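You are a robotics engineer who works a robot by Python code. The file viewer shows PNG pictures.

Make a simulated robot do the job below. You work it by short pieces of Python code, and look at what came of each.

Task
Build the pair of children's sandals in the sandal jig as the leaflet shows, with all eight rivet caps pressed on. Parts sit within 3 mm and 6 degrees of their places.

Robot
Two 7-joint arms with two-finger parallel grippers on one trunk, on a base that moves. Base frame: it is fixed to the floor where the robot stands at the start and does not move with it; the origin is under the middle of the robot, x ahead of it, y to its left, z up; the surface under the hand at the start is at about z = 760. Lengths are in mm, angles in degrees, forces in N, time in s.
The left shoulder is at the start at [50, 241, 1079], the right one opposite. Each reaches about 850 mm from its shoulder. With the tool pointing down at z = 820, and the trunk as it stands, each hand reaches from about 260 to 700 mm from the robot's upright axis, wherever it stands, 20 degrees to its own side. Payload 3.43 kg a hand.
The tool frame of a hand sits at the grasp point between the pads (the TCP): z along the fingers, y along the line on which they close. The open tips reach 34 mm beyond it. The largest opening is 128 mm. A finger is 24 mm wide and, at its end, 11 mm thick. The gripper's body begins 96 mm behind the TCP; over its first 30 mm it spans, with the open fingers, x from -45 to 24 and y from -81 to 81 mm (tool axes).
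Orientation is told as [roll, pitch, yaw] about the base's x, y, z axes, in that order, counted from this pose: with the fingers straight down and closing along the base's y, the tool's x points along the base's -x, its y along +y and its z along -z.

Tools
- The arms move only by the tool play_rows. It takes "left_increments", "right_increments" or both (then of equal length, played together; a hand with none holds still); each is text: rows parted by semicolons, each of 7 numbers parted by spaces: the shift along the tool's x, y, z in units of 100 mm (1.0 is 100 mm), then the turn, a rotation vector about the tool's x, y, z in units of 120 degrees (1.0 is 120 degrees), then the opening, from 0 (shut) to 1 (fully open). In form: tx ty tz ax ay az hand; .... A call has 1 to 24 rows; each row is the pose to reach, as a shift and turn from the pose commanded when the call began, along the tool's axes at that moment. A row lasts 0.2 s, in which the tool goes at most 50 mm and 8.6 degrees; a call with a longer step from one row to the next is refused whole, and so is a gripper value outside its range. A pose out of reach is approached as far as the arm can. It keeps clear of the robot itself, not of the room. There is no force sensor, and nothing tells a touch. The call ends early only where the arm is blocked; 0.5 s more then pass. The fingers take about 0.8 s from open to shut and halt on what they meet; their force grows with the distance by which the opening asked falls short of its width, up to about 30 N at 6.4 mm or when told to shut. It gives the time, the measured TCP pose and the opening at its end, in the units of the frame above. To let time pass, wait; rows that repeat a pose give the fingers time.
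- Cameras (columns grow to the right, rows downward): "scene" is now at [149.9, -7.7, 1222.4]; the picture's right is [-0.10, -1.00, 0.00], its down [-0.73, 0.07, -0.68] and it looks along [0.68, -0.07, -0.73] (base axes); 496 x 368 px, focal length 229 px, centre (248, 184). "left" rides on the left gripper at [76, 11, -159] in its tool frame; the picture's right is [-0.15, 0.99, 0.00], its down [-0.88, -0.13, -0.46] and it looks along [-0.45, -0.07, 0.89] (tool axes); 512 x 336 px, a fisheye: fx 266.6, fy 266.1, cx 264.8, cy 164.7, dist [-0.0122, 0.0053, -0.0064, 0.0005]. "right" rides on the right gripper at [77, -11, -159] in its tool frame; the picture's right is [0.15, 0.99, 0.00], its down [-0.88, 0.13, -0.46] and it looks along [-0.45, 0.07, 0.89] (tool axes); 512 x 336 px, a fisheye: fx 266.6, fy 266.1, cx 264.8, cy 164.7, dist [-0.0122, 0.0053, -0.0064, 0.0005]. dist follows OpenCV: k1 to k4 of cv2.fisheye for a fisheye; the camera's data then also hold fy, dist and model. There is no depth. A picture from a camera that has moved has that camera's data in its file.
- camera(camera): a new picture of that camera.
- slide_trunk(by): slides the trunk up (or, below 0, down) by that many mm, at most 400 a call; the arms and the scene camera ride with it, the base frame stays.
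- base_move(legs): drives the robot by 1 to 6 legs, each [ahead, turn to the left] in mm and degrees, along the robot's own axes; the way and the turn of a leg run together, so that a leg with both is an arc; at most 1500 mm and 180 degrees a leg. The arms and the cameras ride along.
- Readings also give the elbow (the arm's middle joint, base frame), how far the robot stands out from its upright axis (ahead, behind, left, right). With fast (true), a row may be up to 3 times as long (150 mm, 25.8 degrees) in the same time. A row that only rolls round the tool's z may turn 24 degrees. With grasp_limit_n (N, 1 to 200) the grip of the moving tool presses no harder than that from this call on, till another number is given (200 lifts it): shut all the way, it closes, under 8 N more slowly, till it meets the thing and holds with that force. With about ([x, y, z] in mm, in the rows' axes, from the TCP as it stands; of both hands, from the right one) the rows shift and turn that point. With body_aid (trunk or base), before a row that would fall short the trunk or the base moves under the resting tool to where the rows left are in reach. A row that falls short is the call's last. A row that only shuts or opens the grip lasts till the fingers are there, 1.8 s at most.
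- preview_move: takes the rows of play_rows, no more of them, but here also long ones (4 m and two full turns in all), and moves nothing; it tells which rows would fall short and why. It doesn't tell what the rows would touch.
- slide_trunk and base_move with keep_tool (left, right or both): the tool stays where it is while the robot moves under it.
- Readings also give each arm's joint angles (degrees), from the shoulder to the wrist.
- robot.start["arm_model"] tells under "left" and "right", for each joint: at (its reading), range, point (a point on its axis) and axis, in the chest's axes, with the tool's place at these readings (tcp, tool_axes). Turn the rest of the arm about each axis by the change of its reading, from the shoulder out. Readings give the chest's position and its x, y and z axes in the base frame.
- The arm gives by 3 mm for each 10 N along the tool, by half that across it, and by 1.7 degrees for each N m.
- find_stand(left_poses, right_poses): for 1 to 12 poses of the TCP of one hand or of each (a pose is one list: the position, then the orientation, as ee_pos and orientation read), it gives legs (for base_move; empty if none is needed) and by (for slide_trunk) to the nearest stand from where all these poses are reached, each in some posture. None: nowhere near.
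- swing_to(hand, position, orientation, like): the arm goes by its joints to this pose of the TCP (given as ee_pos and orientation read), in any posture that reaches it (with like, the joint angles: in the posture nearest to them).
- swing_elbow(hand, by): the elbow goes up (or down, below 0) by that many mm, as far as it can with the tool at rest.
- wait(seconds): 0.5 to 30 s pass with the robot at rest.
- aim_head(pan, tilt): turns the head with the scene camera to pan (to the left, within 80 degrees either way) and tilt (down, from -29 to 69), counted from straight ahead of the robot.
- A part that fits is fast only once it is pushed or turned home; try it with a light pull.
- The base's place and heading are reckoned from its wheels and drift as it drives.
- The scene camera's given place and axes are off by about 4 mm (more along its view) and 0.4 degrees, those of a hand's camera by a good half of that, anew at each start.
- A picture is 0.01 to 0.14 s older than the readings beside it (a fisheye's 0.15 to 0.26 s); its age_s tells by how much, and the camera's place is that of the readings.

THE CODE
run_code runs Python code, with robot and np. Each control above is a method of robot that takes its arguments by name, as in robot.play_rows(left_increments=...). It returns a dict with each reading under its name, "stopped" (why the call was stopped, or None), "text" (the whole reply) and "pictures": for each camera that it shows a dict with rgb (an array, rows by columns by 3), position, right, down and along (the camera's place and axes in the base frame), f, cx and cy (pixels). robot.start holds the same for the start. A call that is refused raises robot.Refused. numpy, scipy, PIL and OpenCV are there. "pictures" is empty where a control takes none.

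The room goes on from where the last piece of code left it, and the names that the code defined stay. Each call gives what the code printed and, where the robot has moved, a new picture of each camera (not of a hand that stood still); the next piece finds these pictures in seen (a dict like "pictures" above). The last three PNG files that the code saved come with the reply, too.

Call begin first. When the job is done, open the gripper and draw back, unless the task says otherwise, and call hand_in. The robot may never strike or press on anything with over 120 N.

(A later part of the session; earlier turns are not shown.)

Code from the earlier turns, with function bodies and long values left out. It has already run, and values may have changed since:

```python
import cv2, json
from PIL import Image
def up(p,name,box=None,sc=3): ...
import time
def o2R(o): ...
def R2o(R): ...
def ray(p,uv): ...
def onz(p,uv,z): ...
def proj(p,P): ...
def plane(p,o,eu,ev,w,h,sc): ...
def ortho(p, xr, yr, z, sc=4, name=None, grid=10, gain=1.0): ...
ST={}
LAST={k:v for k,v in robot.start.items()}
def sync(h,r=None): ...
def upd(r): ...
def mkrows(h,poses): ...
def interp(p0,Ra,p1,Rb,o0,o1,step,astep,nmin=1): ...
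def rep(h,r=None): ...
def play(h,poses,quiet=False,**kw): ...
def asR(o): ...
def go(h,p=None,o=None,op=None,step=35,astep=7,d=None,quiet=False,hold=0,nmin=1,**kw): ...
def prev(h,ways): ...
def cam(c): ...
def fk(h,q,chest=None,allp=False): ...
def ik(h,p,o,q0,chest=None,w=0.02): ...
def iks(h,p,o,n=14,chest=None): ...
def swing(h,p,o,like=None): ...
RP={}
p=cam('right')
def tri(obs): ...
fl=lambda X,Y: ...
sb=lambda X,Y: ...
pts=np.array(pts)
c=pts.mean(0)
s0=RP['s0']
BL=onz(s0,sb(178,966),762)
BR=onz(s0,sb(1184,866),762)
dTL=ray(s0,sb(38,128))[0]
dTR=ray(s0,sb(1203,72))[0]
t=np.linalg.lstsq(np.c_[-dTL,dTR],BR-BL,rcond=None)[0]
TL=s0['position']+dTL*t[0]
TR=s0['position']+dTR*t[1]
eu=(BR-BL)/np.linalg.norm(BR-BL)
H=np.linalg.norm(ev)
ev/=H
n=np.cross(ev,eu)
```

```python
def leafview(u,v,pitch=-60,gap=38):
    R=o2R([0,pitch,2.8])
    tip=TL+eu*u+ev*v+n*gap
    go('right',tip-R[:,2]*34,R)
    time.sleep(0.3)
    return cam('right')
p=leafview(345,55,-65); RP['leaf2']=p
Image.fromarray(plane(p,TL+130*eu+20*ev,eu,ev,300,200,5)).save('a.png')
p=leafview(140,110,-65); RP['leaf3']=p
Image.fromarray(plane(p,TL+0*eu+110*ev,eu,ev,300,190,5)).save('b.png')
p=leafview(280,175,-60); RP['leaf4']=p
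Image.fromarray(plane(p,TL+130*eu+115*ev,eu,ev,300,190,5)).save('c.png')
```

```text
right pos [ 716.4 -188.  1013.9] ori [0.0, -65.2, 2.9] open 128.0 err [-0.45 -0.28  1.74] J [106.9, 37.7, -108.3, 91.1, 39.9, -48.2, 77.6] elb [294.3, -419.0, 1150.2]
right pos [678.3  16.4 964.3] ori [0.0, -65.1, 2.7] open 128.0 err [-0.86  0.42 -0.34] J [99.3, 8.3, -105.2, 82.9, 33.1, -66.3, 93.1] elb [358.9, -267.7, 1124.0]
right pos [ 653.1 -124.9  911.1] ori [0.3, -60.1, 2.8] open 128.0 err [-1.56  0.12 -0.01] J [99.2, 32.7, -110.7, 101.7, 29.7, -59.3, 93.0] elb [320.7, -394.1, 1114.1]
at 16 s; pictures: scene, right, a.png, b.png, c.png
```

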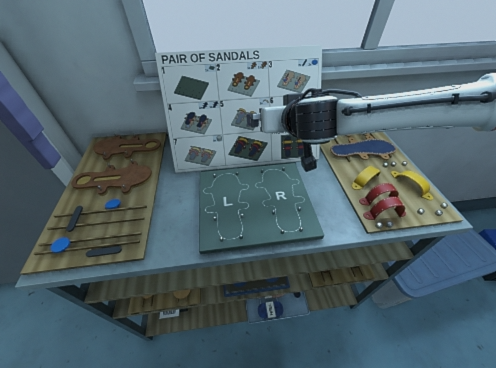

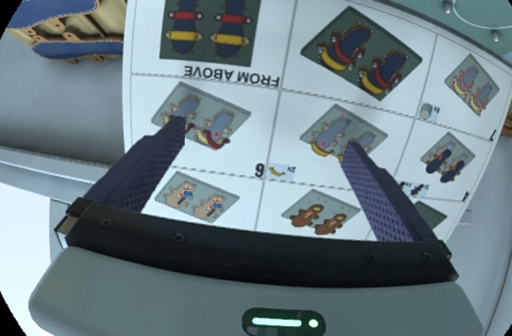

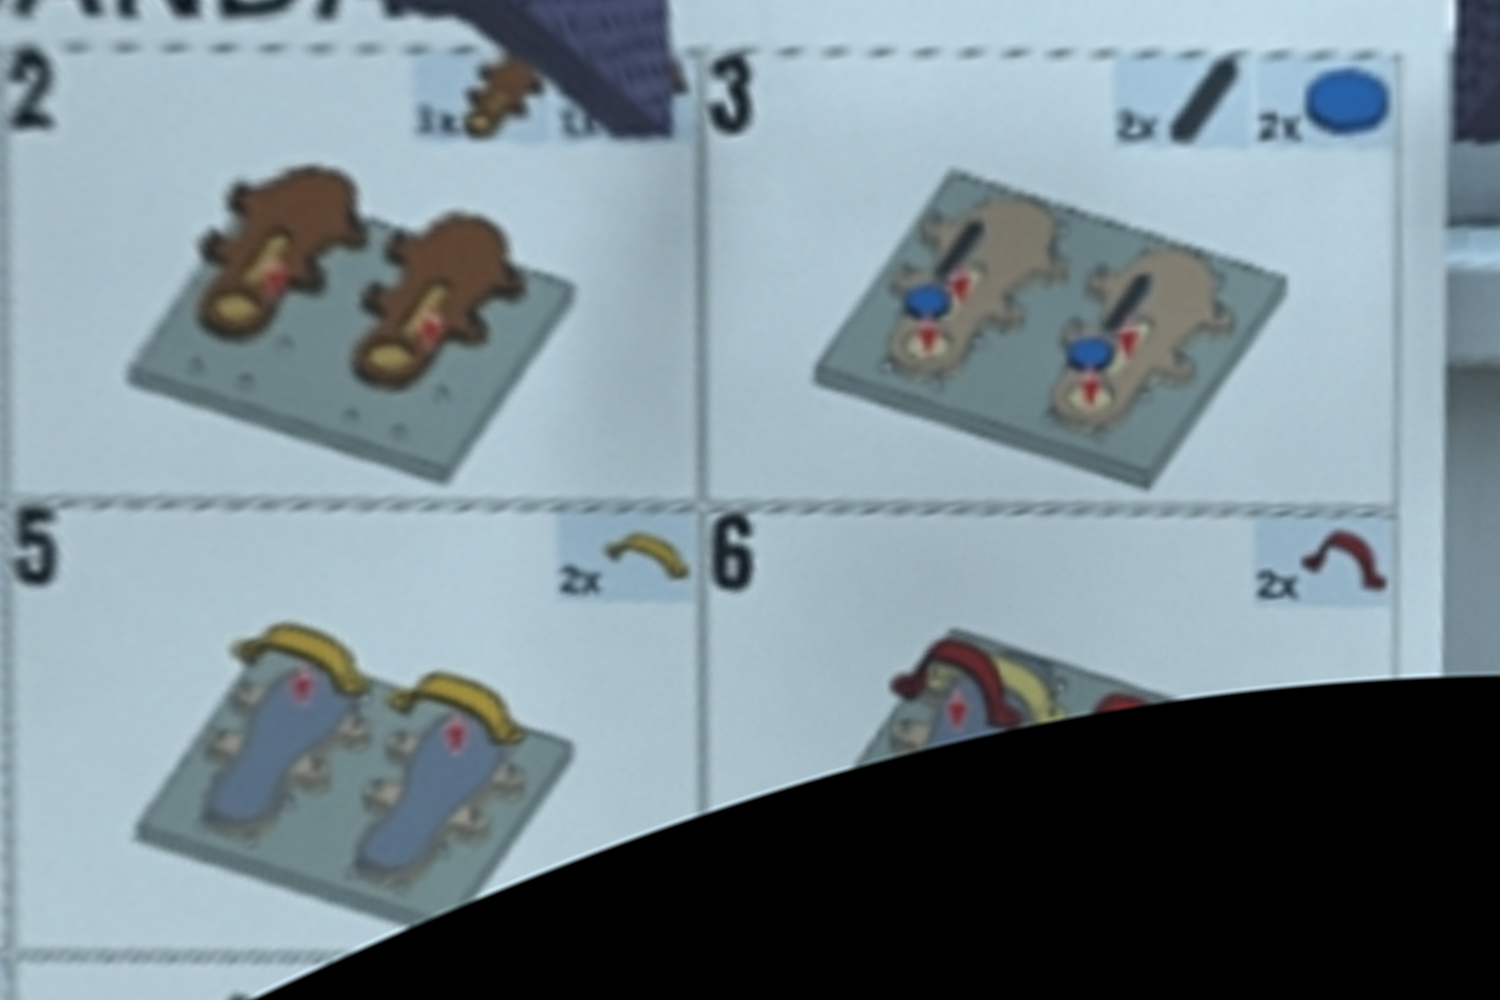

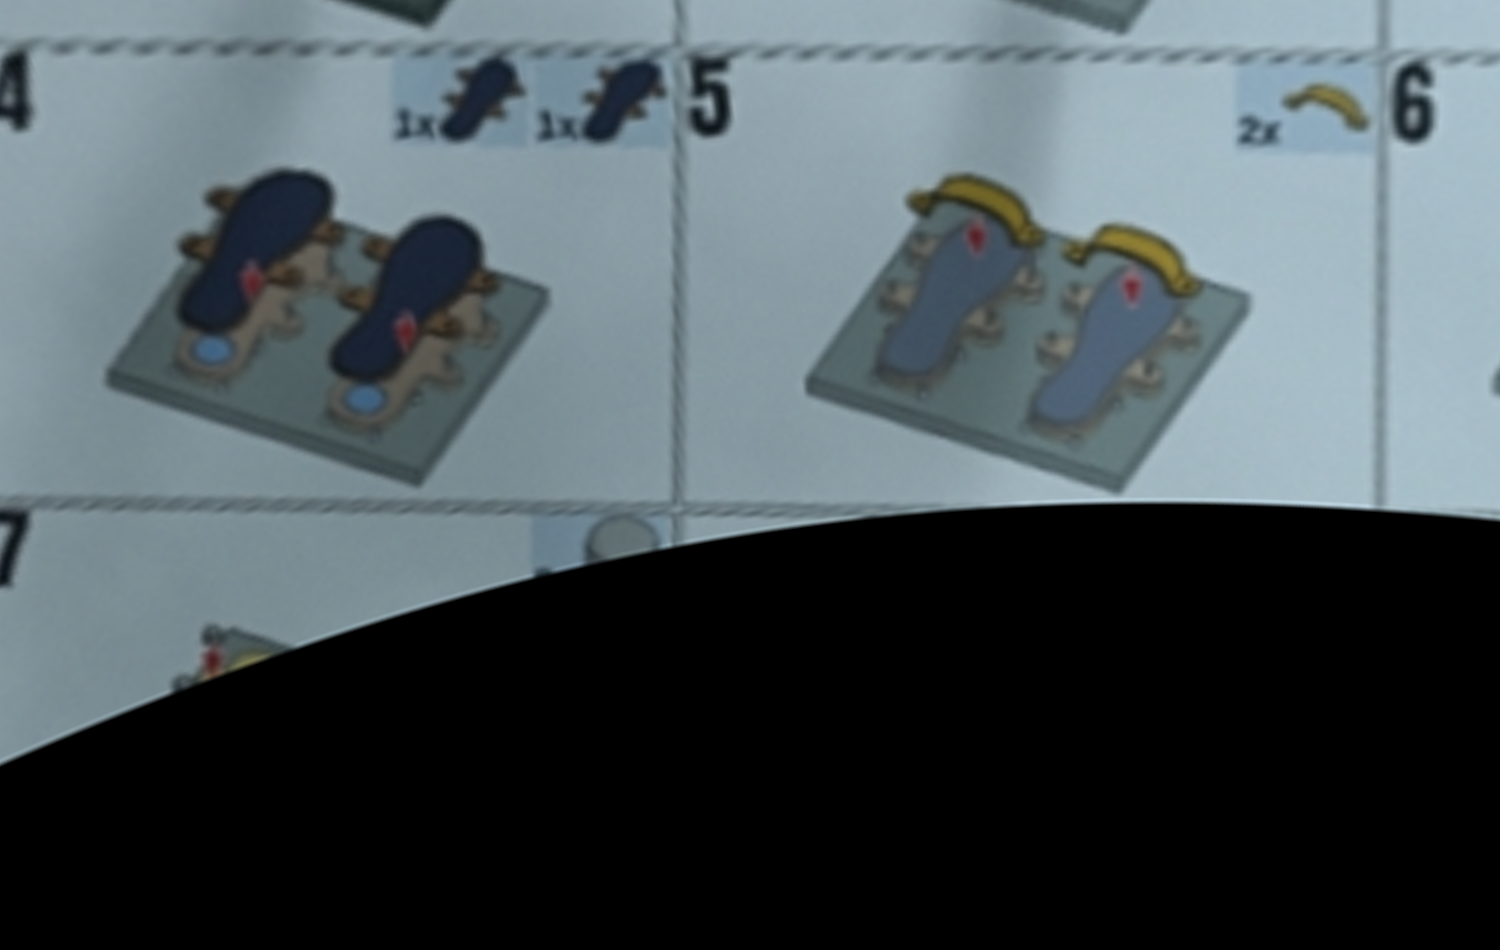

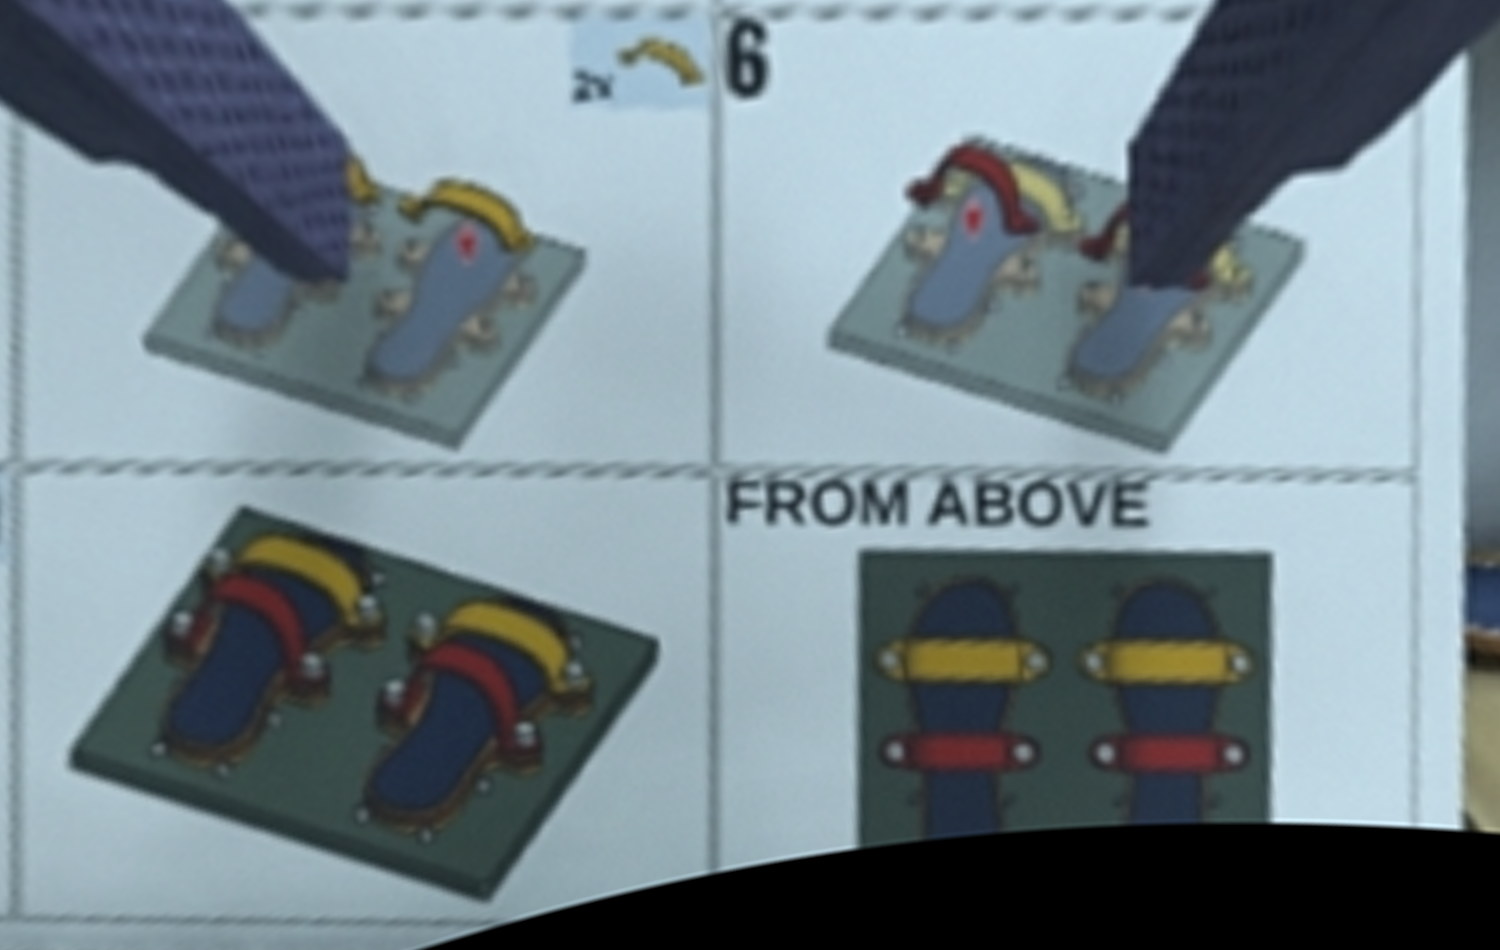

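```python
def shot(h,name=None):
    time.sleep(0.35)
    r=robot.camera(camera=h); upd(r); p=r['pictures'][h]
    p['ee']=np.array(LAST[h+'_ee_pos']); p['eo']=np.array(LAST[h+'_orientation']); p['hand']=h
    p['cmd']=(ST[h]['p'].copy(),ST[h]['R'].copy()); p['open']=LAST[h+'_opening']; p['q']=np.array(LAST[h+'_joint angles'])
    if name: RP[name]=p
    return p
go('right',[560,-100,930],[0,-20,0])
JV=[([520,-55,900],[0,0,0]),([480,10,870],[0,0,0]),([480,-120,870],[0,0,0]),([560,-120,860],[0,0,0]),([560,10,860],[0,0,0]),
    ([500,-50,900],[0,0,45]),([500,-20,900],[0,0,90]),([500,-50,900],[0,0,-45]),([500,-90,900],[0,0,-90])]
for i,(pp,oo) in enumerate(JV):
    go('right',pp,oo); shot('right','jr%d'%i)
def mosaic(ims,name,nc=3,sc=1):
    ims=[im['rgb'] if isinstance(im,dict) else im for im in ims]
    h=max(i.shape[0] for i in ims); w=max(i.shape[1] for i in ims); nr=-(-len(ims)//nc)
    M=np.zeros((nr*h,nc*w,3),np.uint8)
    for k,im in enumerate(ims): M[(k//nc)*h:(k//nc)*h+im.shape[0],(k%nc)*w:(k%nc)*w+im.shape[1]]=im
    if sc!=1: M=cv2.resize(M,None,fx=sc,fy=sc,interpolation=cv2.INTER_CUBIC)
    Image.fromarray(M).save(name)
mosaic([RP['jr%d'%i] for i in range(9)],'a.png')
print(robot.camera(camera='right')['text'])
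```

```text
right pos [560.9 -98.6 929.6] ori [0.1, -19.8, 0.1] open 128.0 err [ 0.9  1.4 -0.4] J [108.3, 25.4, -102.0, 90.3, 88.5, -77.4, 65.1] elb [323.5, -359.8, 1167.0]
right pos [519.2 -55.4 900.7] ori [-0.1, 0.2, -0.1] open 128.0 err [-0.8 -0.4  0.7] J [103.4, 14.6, -100.0, 74.5, 104.4, -87.5, 58.5] elb [348.0, -299.5, 1145.0]
right pos [480.5  10.  868.8] ori [-0.2, 0.1, -0.1] open 128.0 err [ 0.5  0.  -1.2] J [101.4, 7.1, -100.9, 77.8, 103.2, -83.6, 69.0] elb [353.9, -259.6, 1135.7]
right pos [ 480.3 -119.8  868.7] ori [0.2, 0.0, 0.1] open 128.0 err [ 0.3  0.2 -1.3] J [102.0, 29.5, -101.8, 93.4, 100.2, -83.4, 62.3] elb [324.6, -376.7, 1134.9]
right pos [ 559.3 -119.6  860.5] ori [0.1, 0.4, 0.0] open 128.0 err [-0.7  0.4  0.5] J [98.5, 20.0, -101.7, 69.1, 100.9, -84.8, 47.7] elb [343.2, -329.7, 1119.1]
right pos [559.7  10.4 860.3] ori [0.0, 0.1, -0.2] open 128.0 err [-0.3  0.4  0.3] J [97.7, -2.0, -101.9, 50.5, 103.7, -85.7, 51.2] elb [356.8, -209.7, 1113.2]
right pos [499.3 -50.8 900.1] ori [-0.1, -0.3, 44.9] open 128.0 err [-0.7 -0.8  0.1] J [101.9, 16.7, -96.7, 81.1, 101.5, -88.3, 18.7] elb [347.3, -310.7, 1141.6]
right pos [500.2 -19.3 898.2] ori [-0.2, 0.1, 90.1] open 128.0 err [ 0.2  0.7 -1.8] J [101.0, 11.3, -95.3, 76.3, 101.1, -89.4, -25.6] elb [352.8, -283.2, 1136.5]
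right pos [500.9 -51.1 899. ] ori [-0.1, -0.1, -44.9] open 128.0 err [ 0.9 -1.1 -1. ] J [106.3, 15.5, -103.5, 80.4, 107.0, -84.2, 107.0] elb [340.7, -302.4, 1161.2]
right pos [501.4 -89.9 900.4] ori [0.0, -0.1, -90.0] open 128.0 err [1.4 0.1 0.4] J [110.3, 21.1, -108.5, 84.5, 109.9, -81.5, 148.8] elb [331.2, -335.3, 1173.2]
taken
at 33 s; pictures: scene, right, a.png
```

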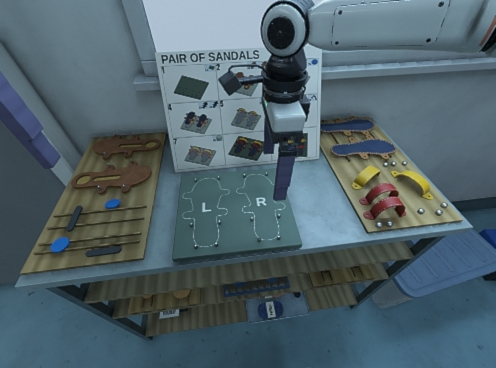

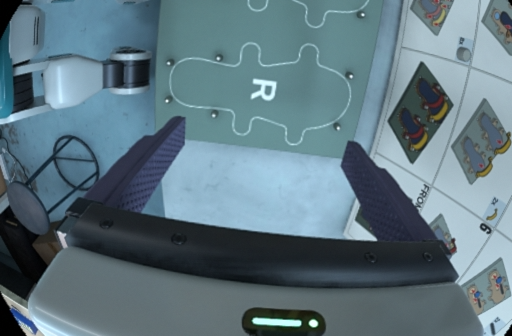

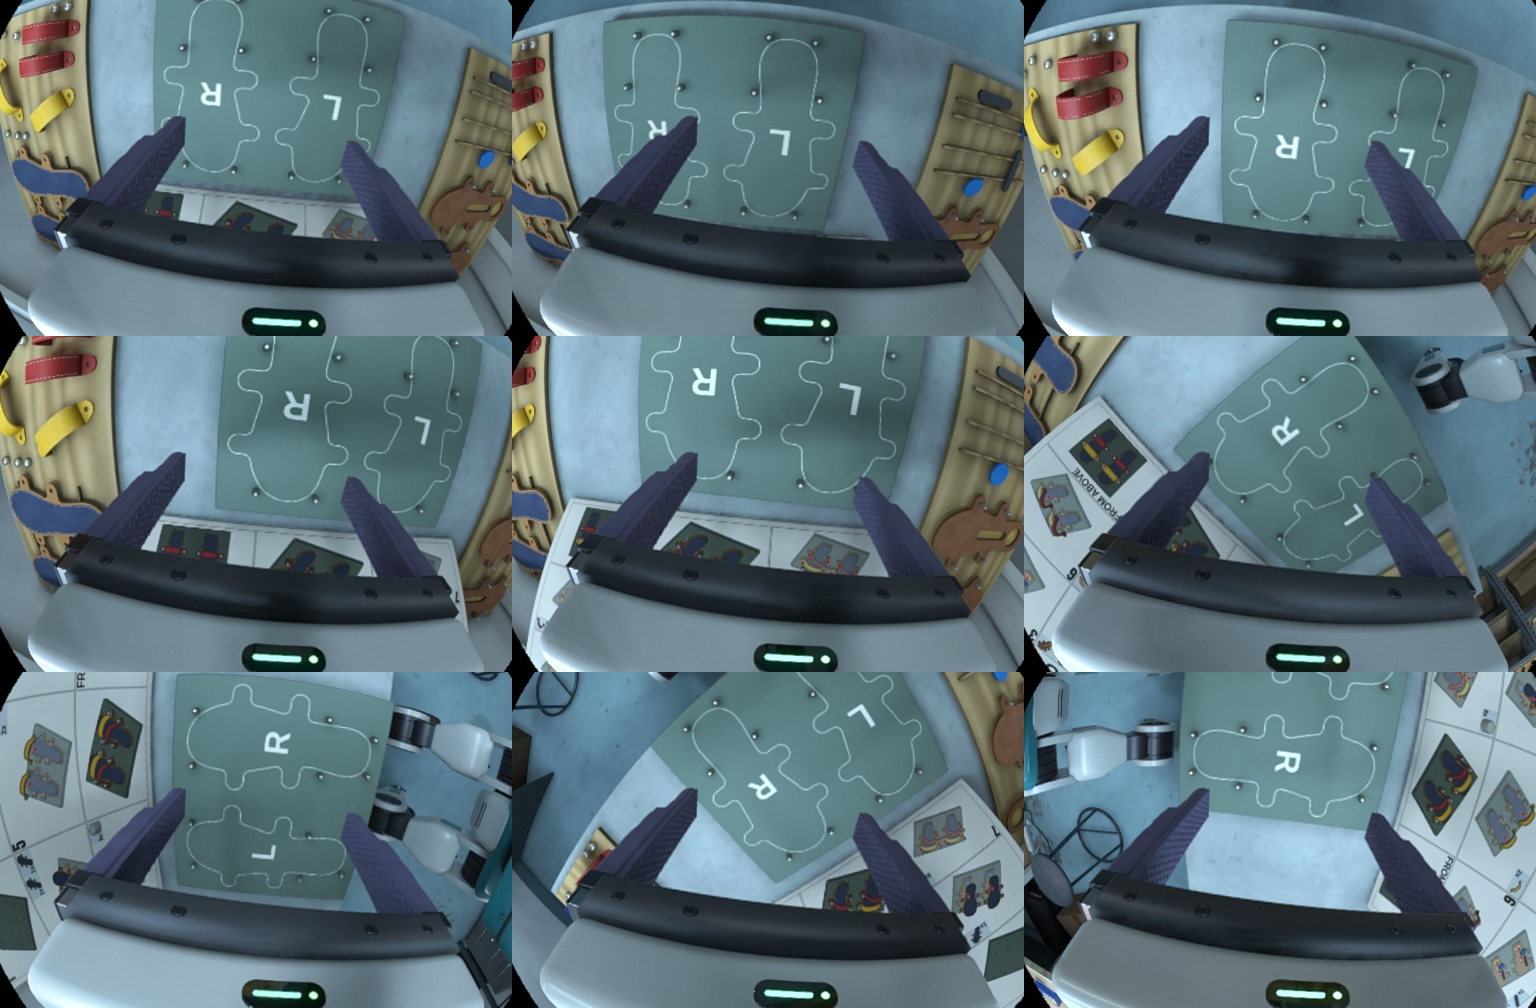

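```python
RP['s1']=seen['scene']
ims=[ortho(RP[k],(330,670),(-230,170),780,sc=1.25,name='t.png',grid=50) for k in ['r0','leaf4']]
ims=[]
for k in ['s0','r0','leaf4']+['jr%d'%i for i in range(9)]+['s1']:
    ortho(RP[k],(330,670),(-230,170),780,sc=1.0,name='t.png',grid=50); im=np.array(Image.open('t.png')); cv2.putText(im,k,(330,330),0,0.6,(255,255,255),2); ims.append(im)
import os; os.remove('t.png')
mosaic(ims,'a.png',nc=4)
up(RP['s1'],'b.png',sc=3)
print(LAST)
```

```text
{'stopped': None, 'text': 't: 0.0\nleft_ee_pos: [441.1, -0.9, 1054.3]\nleft_orientation: [0.0, 0.1, 0.1]\nleft_opening: 127.9\nleft_joint angles: [108.0, 7.3, -74.9, 75.9, 104.1, -110.6, 73.7]\nleft_elbow: [343.3, 262.2, 1181.3]\nright_ee_pos: [359.8, -359.5, 1096.1]\nright_orientation: [0.1, 0.0, -0.1]\nright_opening: 128.0\nright_joint angles: [-9.0, 125.8, 33.1, 101.4, -50.4, 100.7, -151.1]\nright_elbow: [96.0, -485.8, 1263.9]\ntrunk travel left (down, up): [-250.0, 151.0]\nrobot x, y, heading: [-3.9, 3.0, 0.2]\nstands out: [486.0, 280.0, 327.0, 560.0]\nchest position: [-0.2, 0.1, 1078.8]\nchest axes: [[1.0, 0.0, 0.0], [0.0, 1.0, 0.0], [0.0, 0.0, 1.0]]\nhead pan, tilt: [-5.5, 47.2]', 't': 33.4, 'left_ee_pos': [400.5, 300.8, 1047.6], 'left_orientation': [0.0, -0.1, 0.0], 'left_opening': 127.9, 'left_joint angles': [121.9, 58.5, -91.5, 102.8, 112.9, -110.9, 48.4], 'left_elbow': [204.6, 495.5, 1171.4], 'right_ee_pos': [501.4, -89.9, 900.4], 'right_orientation': [0.0, -0.1, -90.0], 'right_opening': 128.0, 'right_joint angles': [110.3, 21.1, -108.5, 84.5, 109.9, -81.5, 148.8], 'right_elbow': [331.2, -335.3, 1173.2], 'trunk travel left (down, up)': [-250.0, 151.0], 'robot x, y, heading': [-3.9, 3.0, 0.2], 'stands out': [581.0, 280.0, 558.0, 404.0], 'chest position': [-0.3, 0.3, 1076.8], 'chest axes': [[1.0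, 0.0, 0.0], [0.0, 1.0, 0.0], [0.0, 0.0, 1.0]], 'head pan, tilt': [-5.5, 47.2], 'pictures': {'scene': {'position': array([ 149.9,   -7.7, 1222.4]), 'right': array([-0.1, -1. ,  0. ]), 'down': array([-0.73,  0.07, -0.68]), 'along': array([ 0.68, -0.07, -0.73]), 'f': 228.8, 'cx': 248.0, 'cy': 184.0, 'age_s': 0.024, 'rgb': array([[[ 94, 118, 128],
        [ 93, 117, 127],
        [ 92, 116, 127],
        ...,
        [171, 189, 205],
        [172, 189, 206],
        [171, 189, 207]],

       [[ 95, 118, 128],
        [ 93, 116, 126],
        [ 93, 116, 127],
        ...,
        [170, 189, 205],
        [170, 189, 205],
        [170, 189, 206]],

       [[ 94, 118, 128],
        [ 95, 117, 128],
        [ 94, 115, 127],
        ...,
        [171, 191, 207],
        [172, 190, 207],
        [171, 190, 207]],

       ...,

       [[ 74, 109, 126],
        [ 74, 108, 126],
        [ 74, 108, 126],
        ...,
        [ 70, 107, 129],
        [ 70, 106, 129],
        [ 70, 105, 128]],

       [[ 73, 108, 125],
        [ 74, 108, 125],
        [ 72, 106, 125],
        ...,
        [ 71, 109, 129],
        [ 70, 107, 129],
        [ 69, 105, 128]],

       [[ 73, 107, 124],
        [ 73, 108, 126],
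        [ 73, 107, 125],
        ...,
        [ 70, 109, 128],
        [ 71, 109, 130],
        [ 70, 107, 130]]], shape=(368, 496, 3), dtype=uint8)}, 'right': {'position': array([ 284.5, -369.9, 1255.5]), 'right': array([-0.14,  0.99,  0.  ]), 'down': array([0.88, 0.13, 0.46]), 'along': array([ 0.45,  0.07, -0.89]), 'f': 266.6, 'cx': 264.8, 'cy': 164.7, 'fy': 266.1, 'dist': array([-0.01,  0.01, -0.01,  0.  ]), 'model': 'fisheye', 'age_s': 0.205, 'rgb': array([[[  0,   0,   0],
        [  1,   1,   1],
        [  0,   0,   0],
        ...,
        [  0,   0,   0],
        [  0,   0,   0],
        [  1,   1,   2]],

       [[  0,   0,   0],
        [  0,   0,   0],
        [  1,   1,   0],
        ...,
        [ 15,  28,  36],
        [  0,   0,   0],
        [  0,   0,   0]],

       [[  0,   1,   0],
        [  0,   0,   0],
        [  0,   1,   0],
        ...,
        [ 93, 112, 124],
        [ 18,  29,  35],
        [  0,   0,   0]],

       ...,

       [[  0,   0,   1],
        [  0,   0,   0],
        [  0,   0,   0],
        ...,
        [  0,   0,   0],
        [  0,   0,   0],
        [  2,   1,   1]],

       [[  1,   0,   1],
        [  1,   0,   0],
        [  0,   0,   0],
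        ...,
        [  2,   2,   2],
        [  1,   1,   1],
        [  3,   1,   1]],

       [[  0,   0,   0],
        [  1,   1,   0],
        [  0,   0,   0],
        ...,
        [  0,   1,   0],
        [  0,   0,   0],
        [  2,   0,   0]]], shape=(336, 512, 3), dtype=uint8)}, 'left': {'position': array([ 363. ,    8.7, 1212.9]), 'right': array([ 0.15,  0.99, -0.  ]), 'down': array([ 0.88, -0.13,  0.46]), 'along': array([ 0.45, -0.07, -0.89]), 'f': 266.6, 'cx': 264.8, 'cy': 164.7, 'fy': 266.1, 'dist': array([-0.01,  0.01, -0.01,  0.  ]), 'model': 'fisheye', 'age_s': 0.245, 'rgb': array([[[ 0,  0,  0],
        [ 0,  0,  0],
        [ 0,  0,  0],
        ...,
        [ 1, 10, 15],
        [ 0,  1,  3],
        [ 0,  0,  1]],

       [[ 0,  0,  0],
        [ 0,  0,  1],
        [ 1,  1,  2],
        ...,
        [12, 23, 28],
        [ 0,  4,  7],
        [ 0,  1,  1]],

       [[ 0,  0,  0],
        [ 0,  0,  1],
        [ 0,  0,  1],
        ...,
        [28, 43, 50],
        [ 9, 19, 23],
        [ 0,  3,  5]],

       ...,

       [[ 1,  1,  0],
        [ 2,  1,  0],
        [ 1,  1,  0],
        ...,
        [ 0,  0,  0],
        [ 0,  0,  0],
        [ 0,  0,  0]],

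       [[ 1,  1,  0],
        [ 0,  0,  0],
        [ 1,  2,  1],
        ...,
        [ 0,  0,  0],
        [ 0,  0,  0],
        [ 0,  1,  1]],

       [[ 1,  0,  0],
        [ 1,  1,  0],
        [ 0,  1,  0],
        ...,
        [ 0,  0,  0],
        [ 0,  0,  1],
        [ 0,  0,  1]]], shape=(336, 512, 3), dtype=uint8)}}, 'arm_model': {'left': {'at': [108.03, 7.26, -74.92, 75.87, 104.12, -110.57, 73.65], 'range': [[-66.0, 170.0], [-23.0, 147.0], [-147.0, 147.0], [2.0, 144.0], [-164.0, 164.0], [-115.0, 115.0], [-172.0, 172.0]], 'point': [[50.0, 176.7, 0.0], [50.0, 241.1, 0.0], [137.7, 252.9, 28.6], [343.1, 261.2, 100.9], [386.7, 182.1, 139.2], [440.7, -1.1, 210.9], [440.6, -1.1, 155.9]], 'axis': [[0.0, -1.0, 0.0], [-0.3095, 0.0, 0.9509], [-0.9433, -0.1264, -0.3071], [0.3301, -0.2581, -0.908], [-0.2647, 0.898, -0.3515], [-0.9592, -0.2827, 0.0002], [0.0001, 0.0003, 1.0]], 'slides': [False, False, False, False, False, False, False], 'tcp': [440.6, -1.1, -25.1], 'tool_axes': [[-1.0, -0.0013, 0.0001], [-0.0013, 1.0, -0.0003], [-0.0001, -0.0003, -1.0]]}, 'right': {'at': [-9.01, 125.82, 33.07, 101.39, -50.37, 100.67, -151.14], 'range': [[-66.0, 170.0], [-23.0, 147.0], [-147.0, 147.0], [2.0, 144.0], [-164.0, 164.0], [-115.0, 115.0], [-172.0, 172.0]], 'point': [[50.0, -176.8, 0.0], [50.0, -241.2, 0.0], [58.5, -316.6, 53.8], [96.4, -486.1, 185.3], [184.4, -455.3, 215.6], [360.1, -358.8, 253.5], [360.1, -358.8, 198.5]], 'axis': [[0.0, -1.0, 0.0], [-0.9876, 0.0, 0.1567], [0.0917, -0.8109, 0.578], [-0.4325, 0.4904, 0.7566], [0.8612, 0.4732, 0.1855], [-0.4815, 0.8764, -0.0003], [0.0005, -0.0001, -1.0]], 'slides': [False, False, False, False, False, False, False], 'tcp': [360.2, -358.8, 17.5], 'tool_axes': [[-1.0, 0.0012, -0.0005], [0.0012, 1.0, -0.0001], [0.0005, -0.0001, -1.0]]}},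 "left joints allow a turn about the tool's z of": [220.0, -130.0], "right joints allow a turn about the tool's z of": [40.0, -320.0], 'taken': ''}
at 33 s; pictures: a.png, b.png
```

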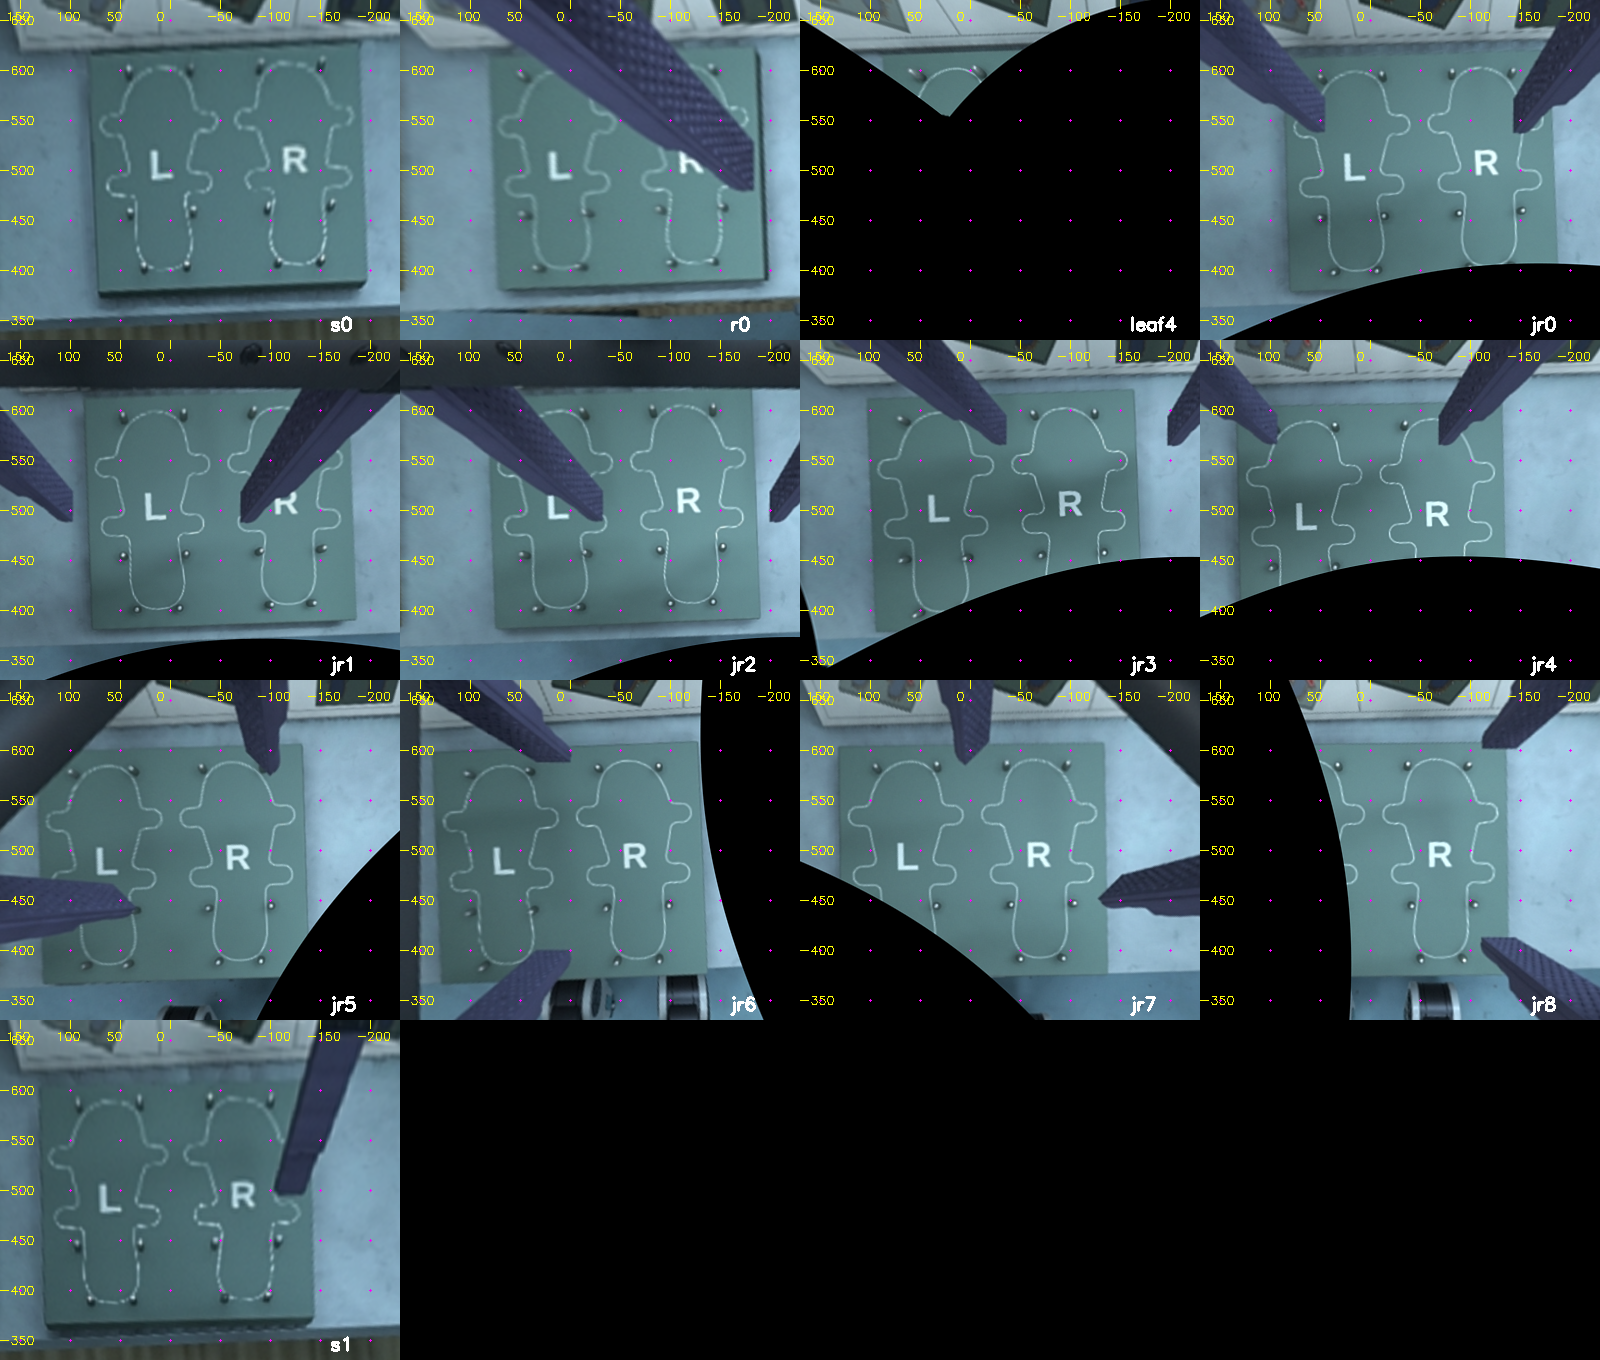

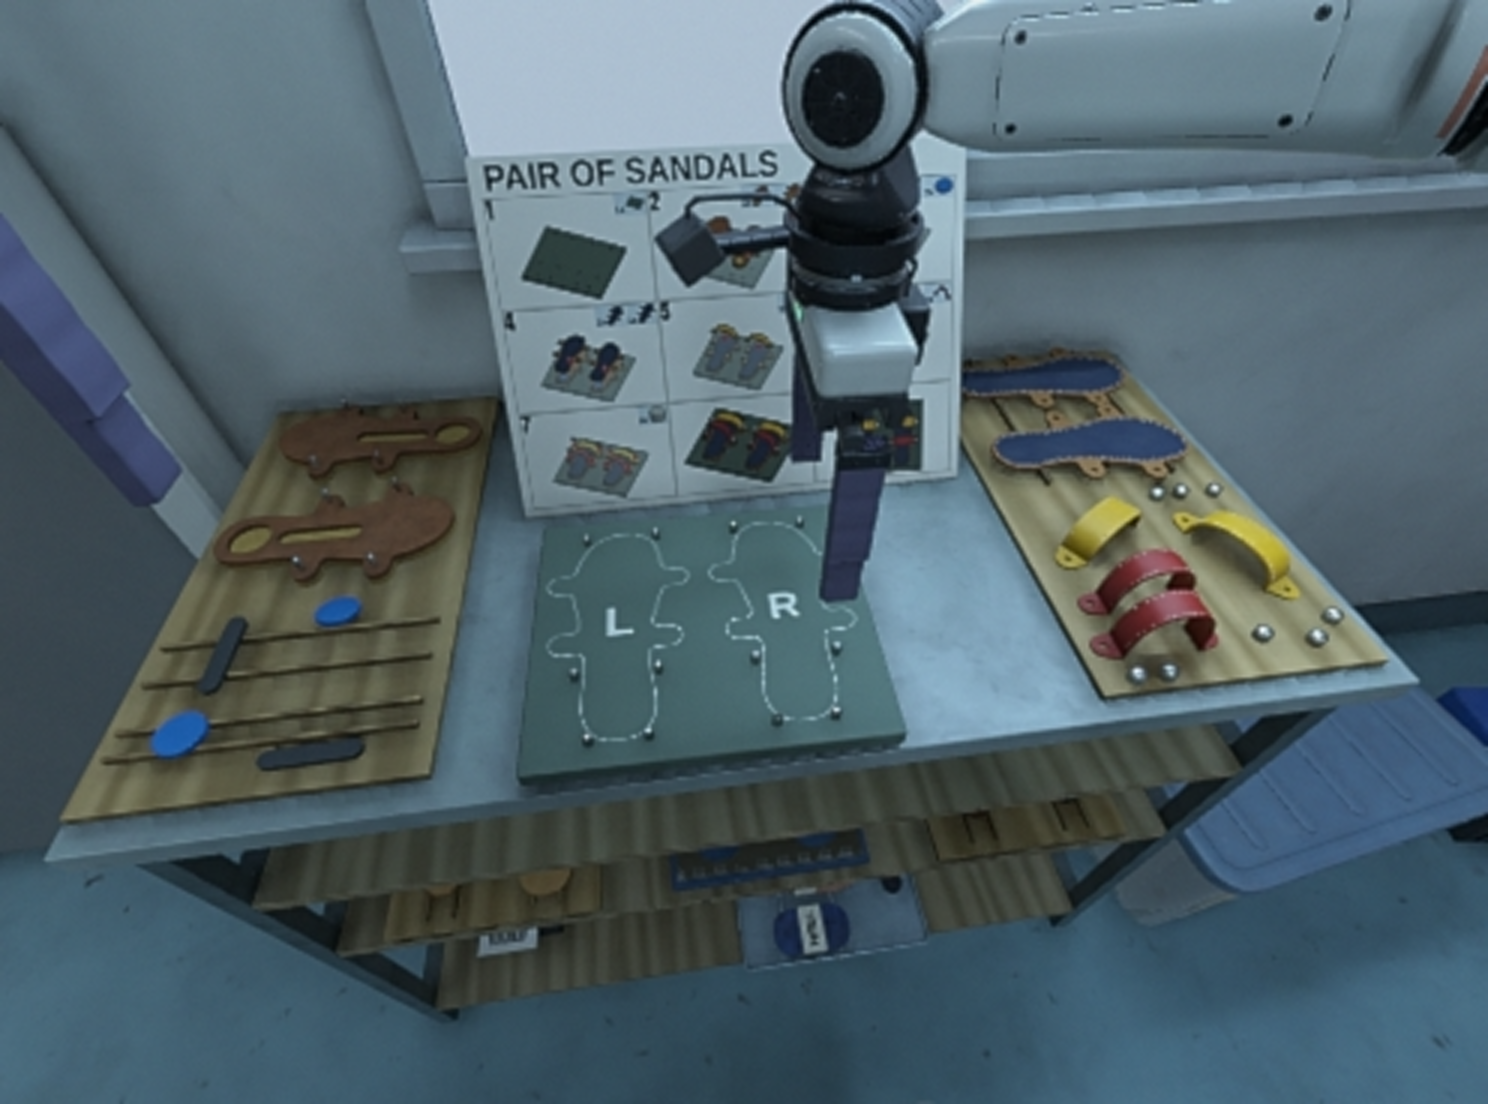

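```python
for k in ('text','pictures','arm_model'): LAST.pop(k,None)
JV=[([490,-60,860],[0,0,-90]),([470,0,880],[0,0,0]),([480,-70,850],[0,0,0]),([480,60,850],[0,0,0]),([480,0,960],[0,0,0]),([560,0,880],[0,-25,0]),([480,10,870],[0,0,90]),([450,0,880],[0,0,135])]
for i,(pp,oo) in enumerate(JV):
    go('right',pp,oo,quiet=True); shot('right','jr%d'%(i+9))
go('right',[460,-150,920],[0,0,45],quiet=True)
BV=[([470,-380,890],[0,0,0]),([480,-470,890],[0,0,0]),([570,-400,890],[0,0,0]),([660,-410,890],[0,0,0]),([760,-420,890],[0,0,0])]
print(prev('right',BV)['text'][:0])
for i,(pp,oo) in enumerate(BV[:4]):
    go('right',pp,oo); shot('right','br%d'%i)
mosaic([RP['br%d'%i] for i in range(4)],'a.png',nc=2,sc=1.6)
mosaic([RP['jr%d'%i] for i in range(9,17)],'b.png',nc=3)
```

```text
right hand would fall short: row 5, 6 (row 5: the arm is stretched; short by 24.0 mm and 0.0 degrees; no clear posture reaches the last pose from here; it does with the base 200.0 mm ahead and 0.0 to the left; with body_aid the robot looks for a place from which the rows are in reach)

right pos [ 469.6 -379.5  890.9] ori [-0.1, 0.0, -0.3] open 128.0 err [-0.4  0.5  0.9] J [111.5, 63.2, -110.5, 94.2, 99.3, -88.2, 29.5] elb [197.9, -509.8, 1133.1]
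right pos [ 479.6 -470.4  890.4] ori [0.1, 0.2, -0.1] open 128.0 err [-0.4 -0.4  0.4] J [109.4, 66.9, -108.8, 81.1, 97.7, -90.4, 13.1] elb [183.1, -516.3, 1122.5]
right pos [ 571.4 -400.3  890.5] ori [0.0, 0.3, -0.2] open 128.0 err [ 1.4 -0.3  0.5] J [105.1, 45.4, -109.0, 60.4, 103.2, -88.5, 13.2] elb [271.1, -446.4, 1130.7]
STOPPED None t: 55.5
left_ee_pos: [400.6, 300.9, 1047.3]
left_orientation: [0.0, -0.1, 0.0]
left_opening: 127.9
left_joint angles: [121.9, 58.5, -91.5, 102.7, 112.9, -111.0, 48.4]
left_elbow: [201.9, 491.6, 1171.5]
right_ee_pos: [635.6, -406.6, 889.2]
right_orientation: [0.0, 0.1, -0.1]
right_opening: 128.0
right_joint angles: [96.5, 21.6, -105.6, 12.2, 104.2, -93.1, -9.7]
right_elbow: [344.3, -338.7, 1105.1]
right hand out of reach, approached as far as the arm can: row 3 (row 3: the arm is stretched; short by 24.0 mm and 0.0 degrees)
right joints allow a turn about the tool's z of: [180.0, -160.0]
trunk travel left (down, up): [-250.0, 151.0]
robot x, y, heading: [-3.9, 3.0, 0.2]
stands out: [681.0, 280.0, 558.0, 488.0]
chest position: [-0.1, -0.8, 1076.4]
chest axes: [[1.0, 0.0, -0.0001], [0.0, 1.0, -0.0002], [0.0001, 0.0002, 1.0]]
head pan, tilt: [-5.5, 47.2]
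right pos [ 635.6 -406.6  889.2] ori [0.0, 0.1, -0.1] open 128.0 err [-24.4   3.4  -0.8] J [96.5, 21.6, -105.6, 12.2, 104.2, -93.1, -9.7] elb [344.3, -338.7, 1105.1]
Traceback (most recent call last):
  File "code12", line 10, in <module>
    go('right',pp,oo); shot('right','br%d'%i)
    ~~^^^^^^^^^^^^^^^
  File "code3", line 47, in go
    return play(h,ps,quiet=quiet,**kw)
  File "code3", line 34, in play
    print('STOPPED',r['stopped'],r['text']); rep(h); sync(h); raise RuntimeError('stopped')
                                                              ^^^^^^^^^^^^^^^^^^^^^^^^^^^^^
RuntimeError: stopped
at 55 s; pictures: scene, right
```

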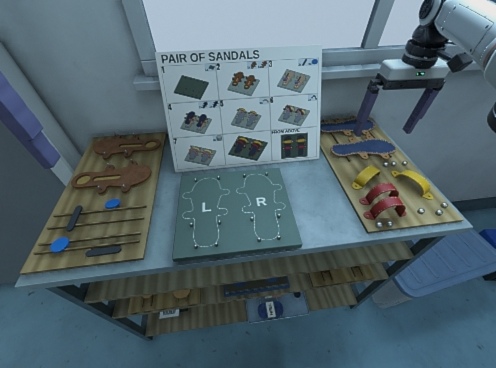

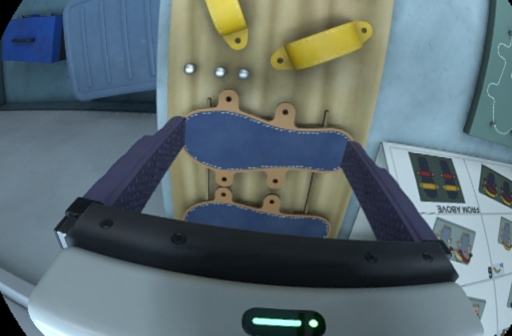

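```python
shot('right','br3')
go('right',[720,-410,900],[0,-30,0]); shot('right','br4')
go('right',[620,-400,900],[0,-10,60]); shot('right','br5')
go('right',[500,-400,900],[0,0,90]); shot('right','br6')
go('right',[480,-400,900],[0,0,-60]); shot('right','br7')
go('right',[400,-380,950],[0,0,0])
mosaic([RP['br%d'%i] for i in range(8)],'a.png',nc=3)
BV=[([450,310,870],[0,0,0]),([520,310,860],[0,0,0]),([625,310,880],[0,0,0]),([730,320,890],[0,-30,0]),([620,300,890],[0,-10,-60]),([480,320,880],[0,0,-90]),([470,300,880],[0,0,60])]
for i,(pp,oo) in enumerate(BV):
    go('left',pp,oo); shot('left','bl%d'%i)
mosaic([RP['bl%d'%i] for i in range(7)],'b.png',nc=3)
```

```text
right pos [ 719.7 -410.1  901.6] ori [0.0, -30.3, 0.5] open 128.0 err [-0.3 -0.1  1.6] J [100.1, 38.6, -108.6, 45.8, 101.1, -56.8, 6.1] elb [299.3, -419.8, 1116.4]
right pos [ 619.6 -400.6  900.2] ori [-0.1, -10.4, 59.8] open 128.0 err [-0.4 -0.6  0.2] J [100.5, 39.3, -103.3, 41.2, 109.1, -86.4, -59.0] elb [297.7, -423.9, 1121.8]
right pos [ 501.1 -399.3  899.7] ori [-0.7, 0.0, 90.3] open 128.0 err [ 1.1  0.7 -0.3] J [107.2, 60.2, -104.7, 84.4, 98.3, -90.6, -67.1] elb [214.5, -501.0, 1127.0]
right pos [ 480.1 -400.   898.9] ori [0.2, -0.1, -59.7] open 128.0 err [ 0.1  0.  -1.1] J [114.3, 62.5, -112.8, 89.4, 100.9, -89.0, 84.3] elb [196.6, -508.1, 1136.4]
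right pos [ 400.6 -380.   949.9] ori [0.2, -0.5, 0.2] open 128.0 err [ 0.6  0.  -0.1] J [120.9, 73.5, -106.2, 108.1, 102.3, -99.6, 34.3] elb [144.6, -530.4, 1127.7]
left pos [448.6 310.1 868.4] ori [0.0, 0.3, 0.0] open 127.9 err [-1.4  0.1 -1.6] J [102.9, 60.1, -101.5, 104.0, 96.2, -88.4, 43.1] elb [217.7, 499.5, 1110.0]
left pos [521.  309.  859.4] ori [-0.1, 0.3, 0.1] open 127.9 err [ 1.  -1.  -0.6] J [100.1, 49.5, -101.9, 85.0, 97.1, -86.5, 34.7] elb [264.8, 464.6, 1111.8]
left pos [625.3 309.6 877.8] ori [-0.2, 0.4, -0.1] open 127.9 err [ 0.3 -0.4 -2.2] J [96.4, 28.0, -98.9, 43.6, 98.4, -90.3, 15.2] elb [334.5, 368.0, 1110.9]
left pos [731.3 318.9 889.4] ori [-0.2, -30.3, 0.2] open 127.9 err [ 1.3 -1.1 -0.6] J [96.0, 32.7, -100.5, 50.9, 88.4, -58.9, 20.7] elb [318.6, 391.7, 1104.4]
left pos [620.3 300.  888.5] ori [0.0, -10.3, -59.9] open 127.9 err [ 0.3  0.  -1.5] J [96.9, 36.9, -95.3, 55.4, 101.9, -84.6, -41.7] elb [306.4, 412.2, 1108.5]
left pos [480.3 319.8 879.4] ori [0.2, -0.2, -90.1] open 127.9 err [ 0.3 -0.2 -0.6] J [100.7, 57.3, -97.7, 96.0, 95.8, -90.4, -51.8] elb [231.4, 490.9, 1110.9]
left pos [469.6 299.8 879.4] ori [-0.3, -0.3, 60.4] open 127.9 err [-0.4 -0.2 -0.6] J [103.7, 56.1, -101.8, 99.7, 97.1, -88.3, 103.0] elb [236.9, 488.9, 1121.5]
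at 82 s; pictures: scene, right, left, a.png, b.png
```

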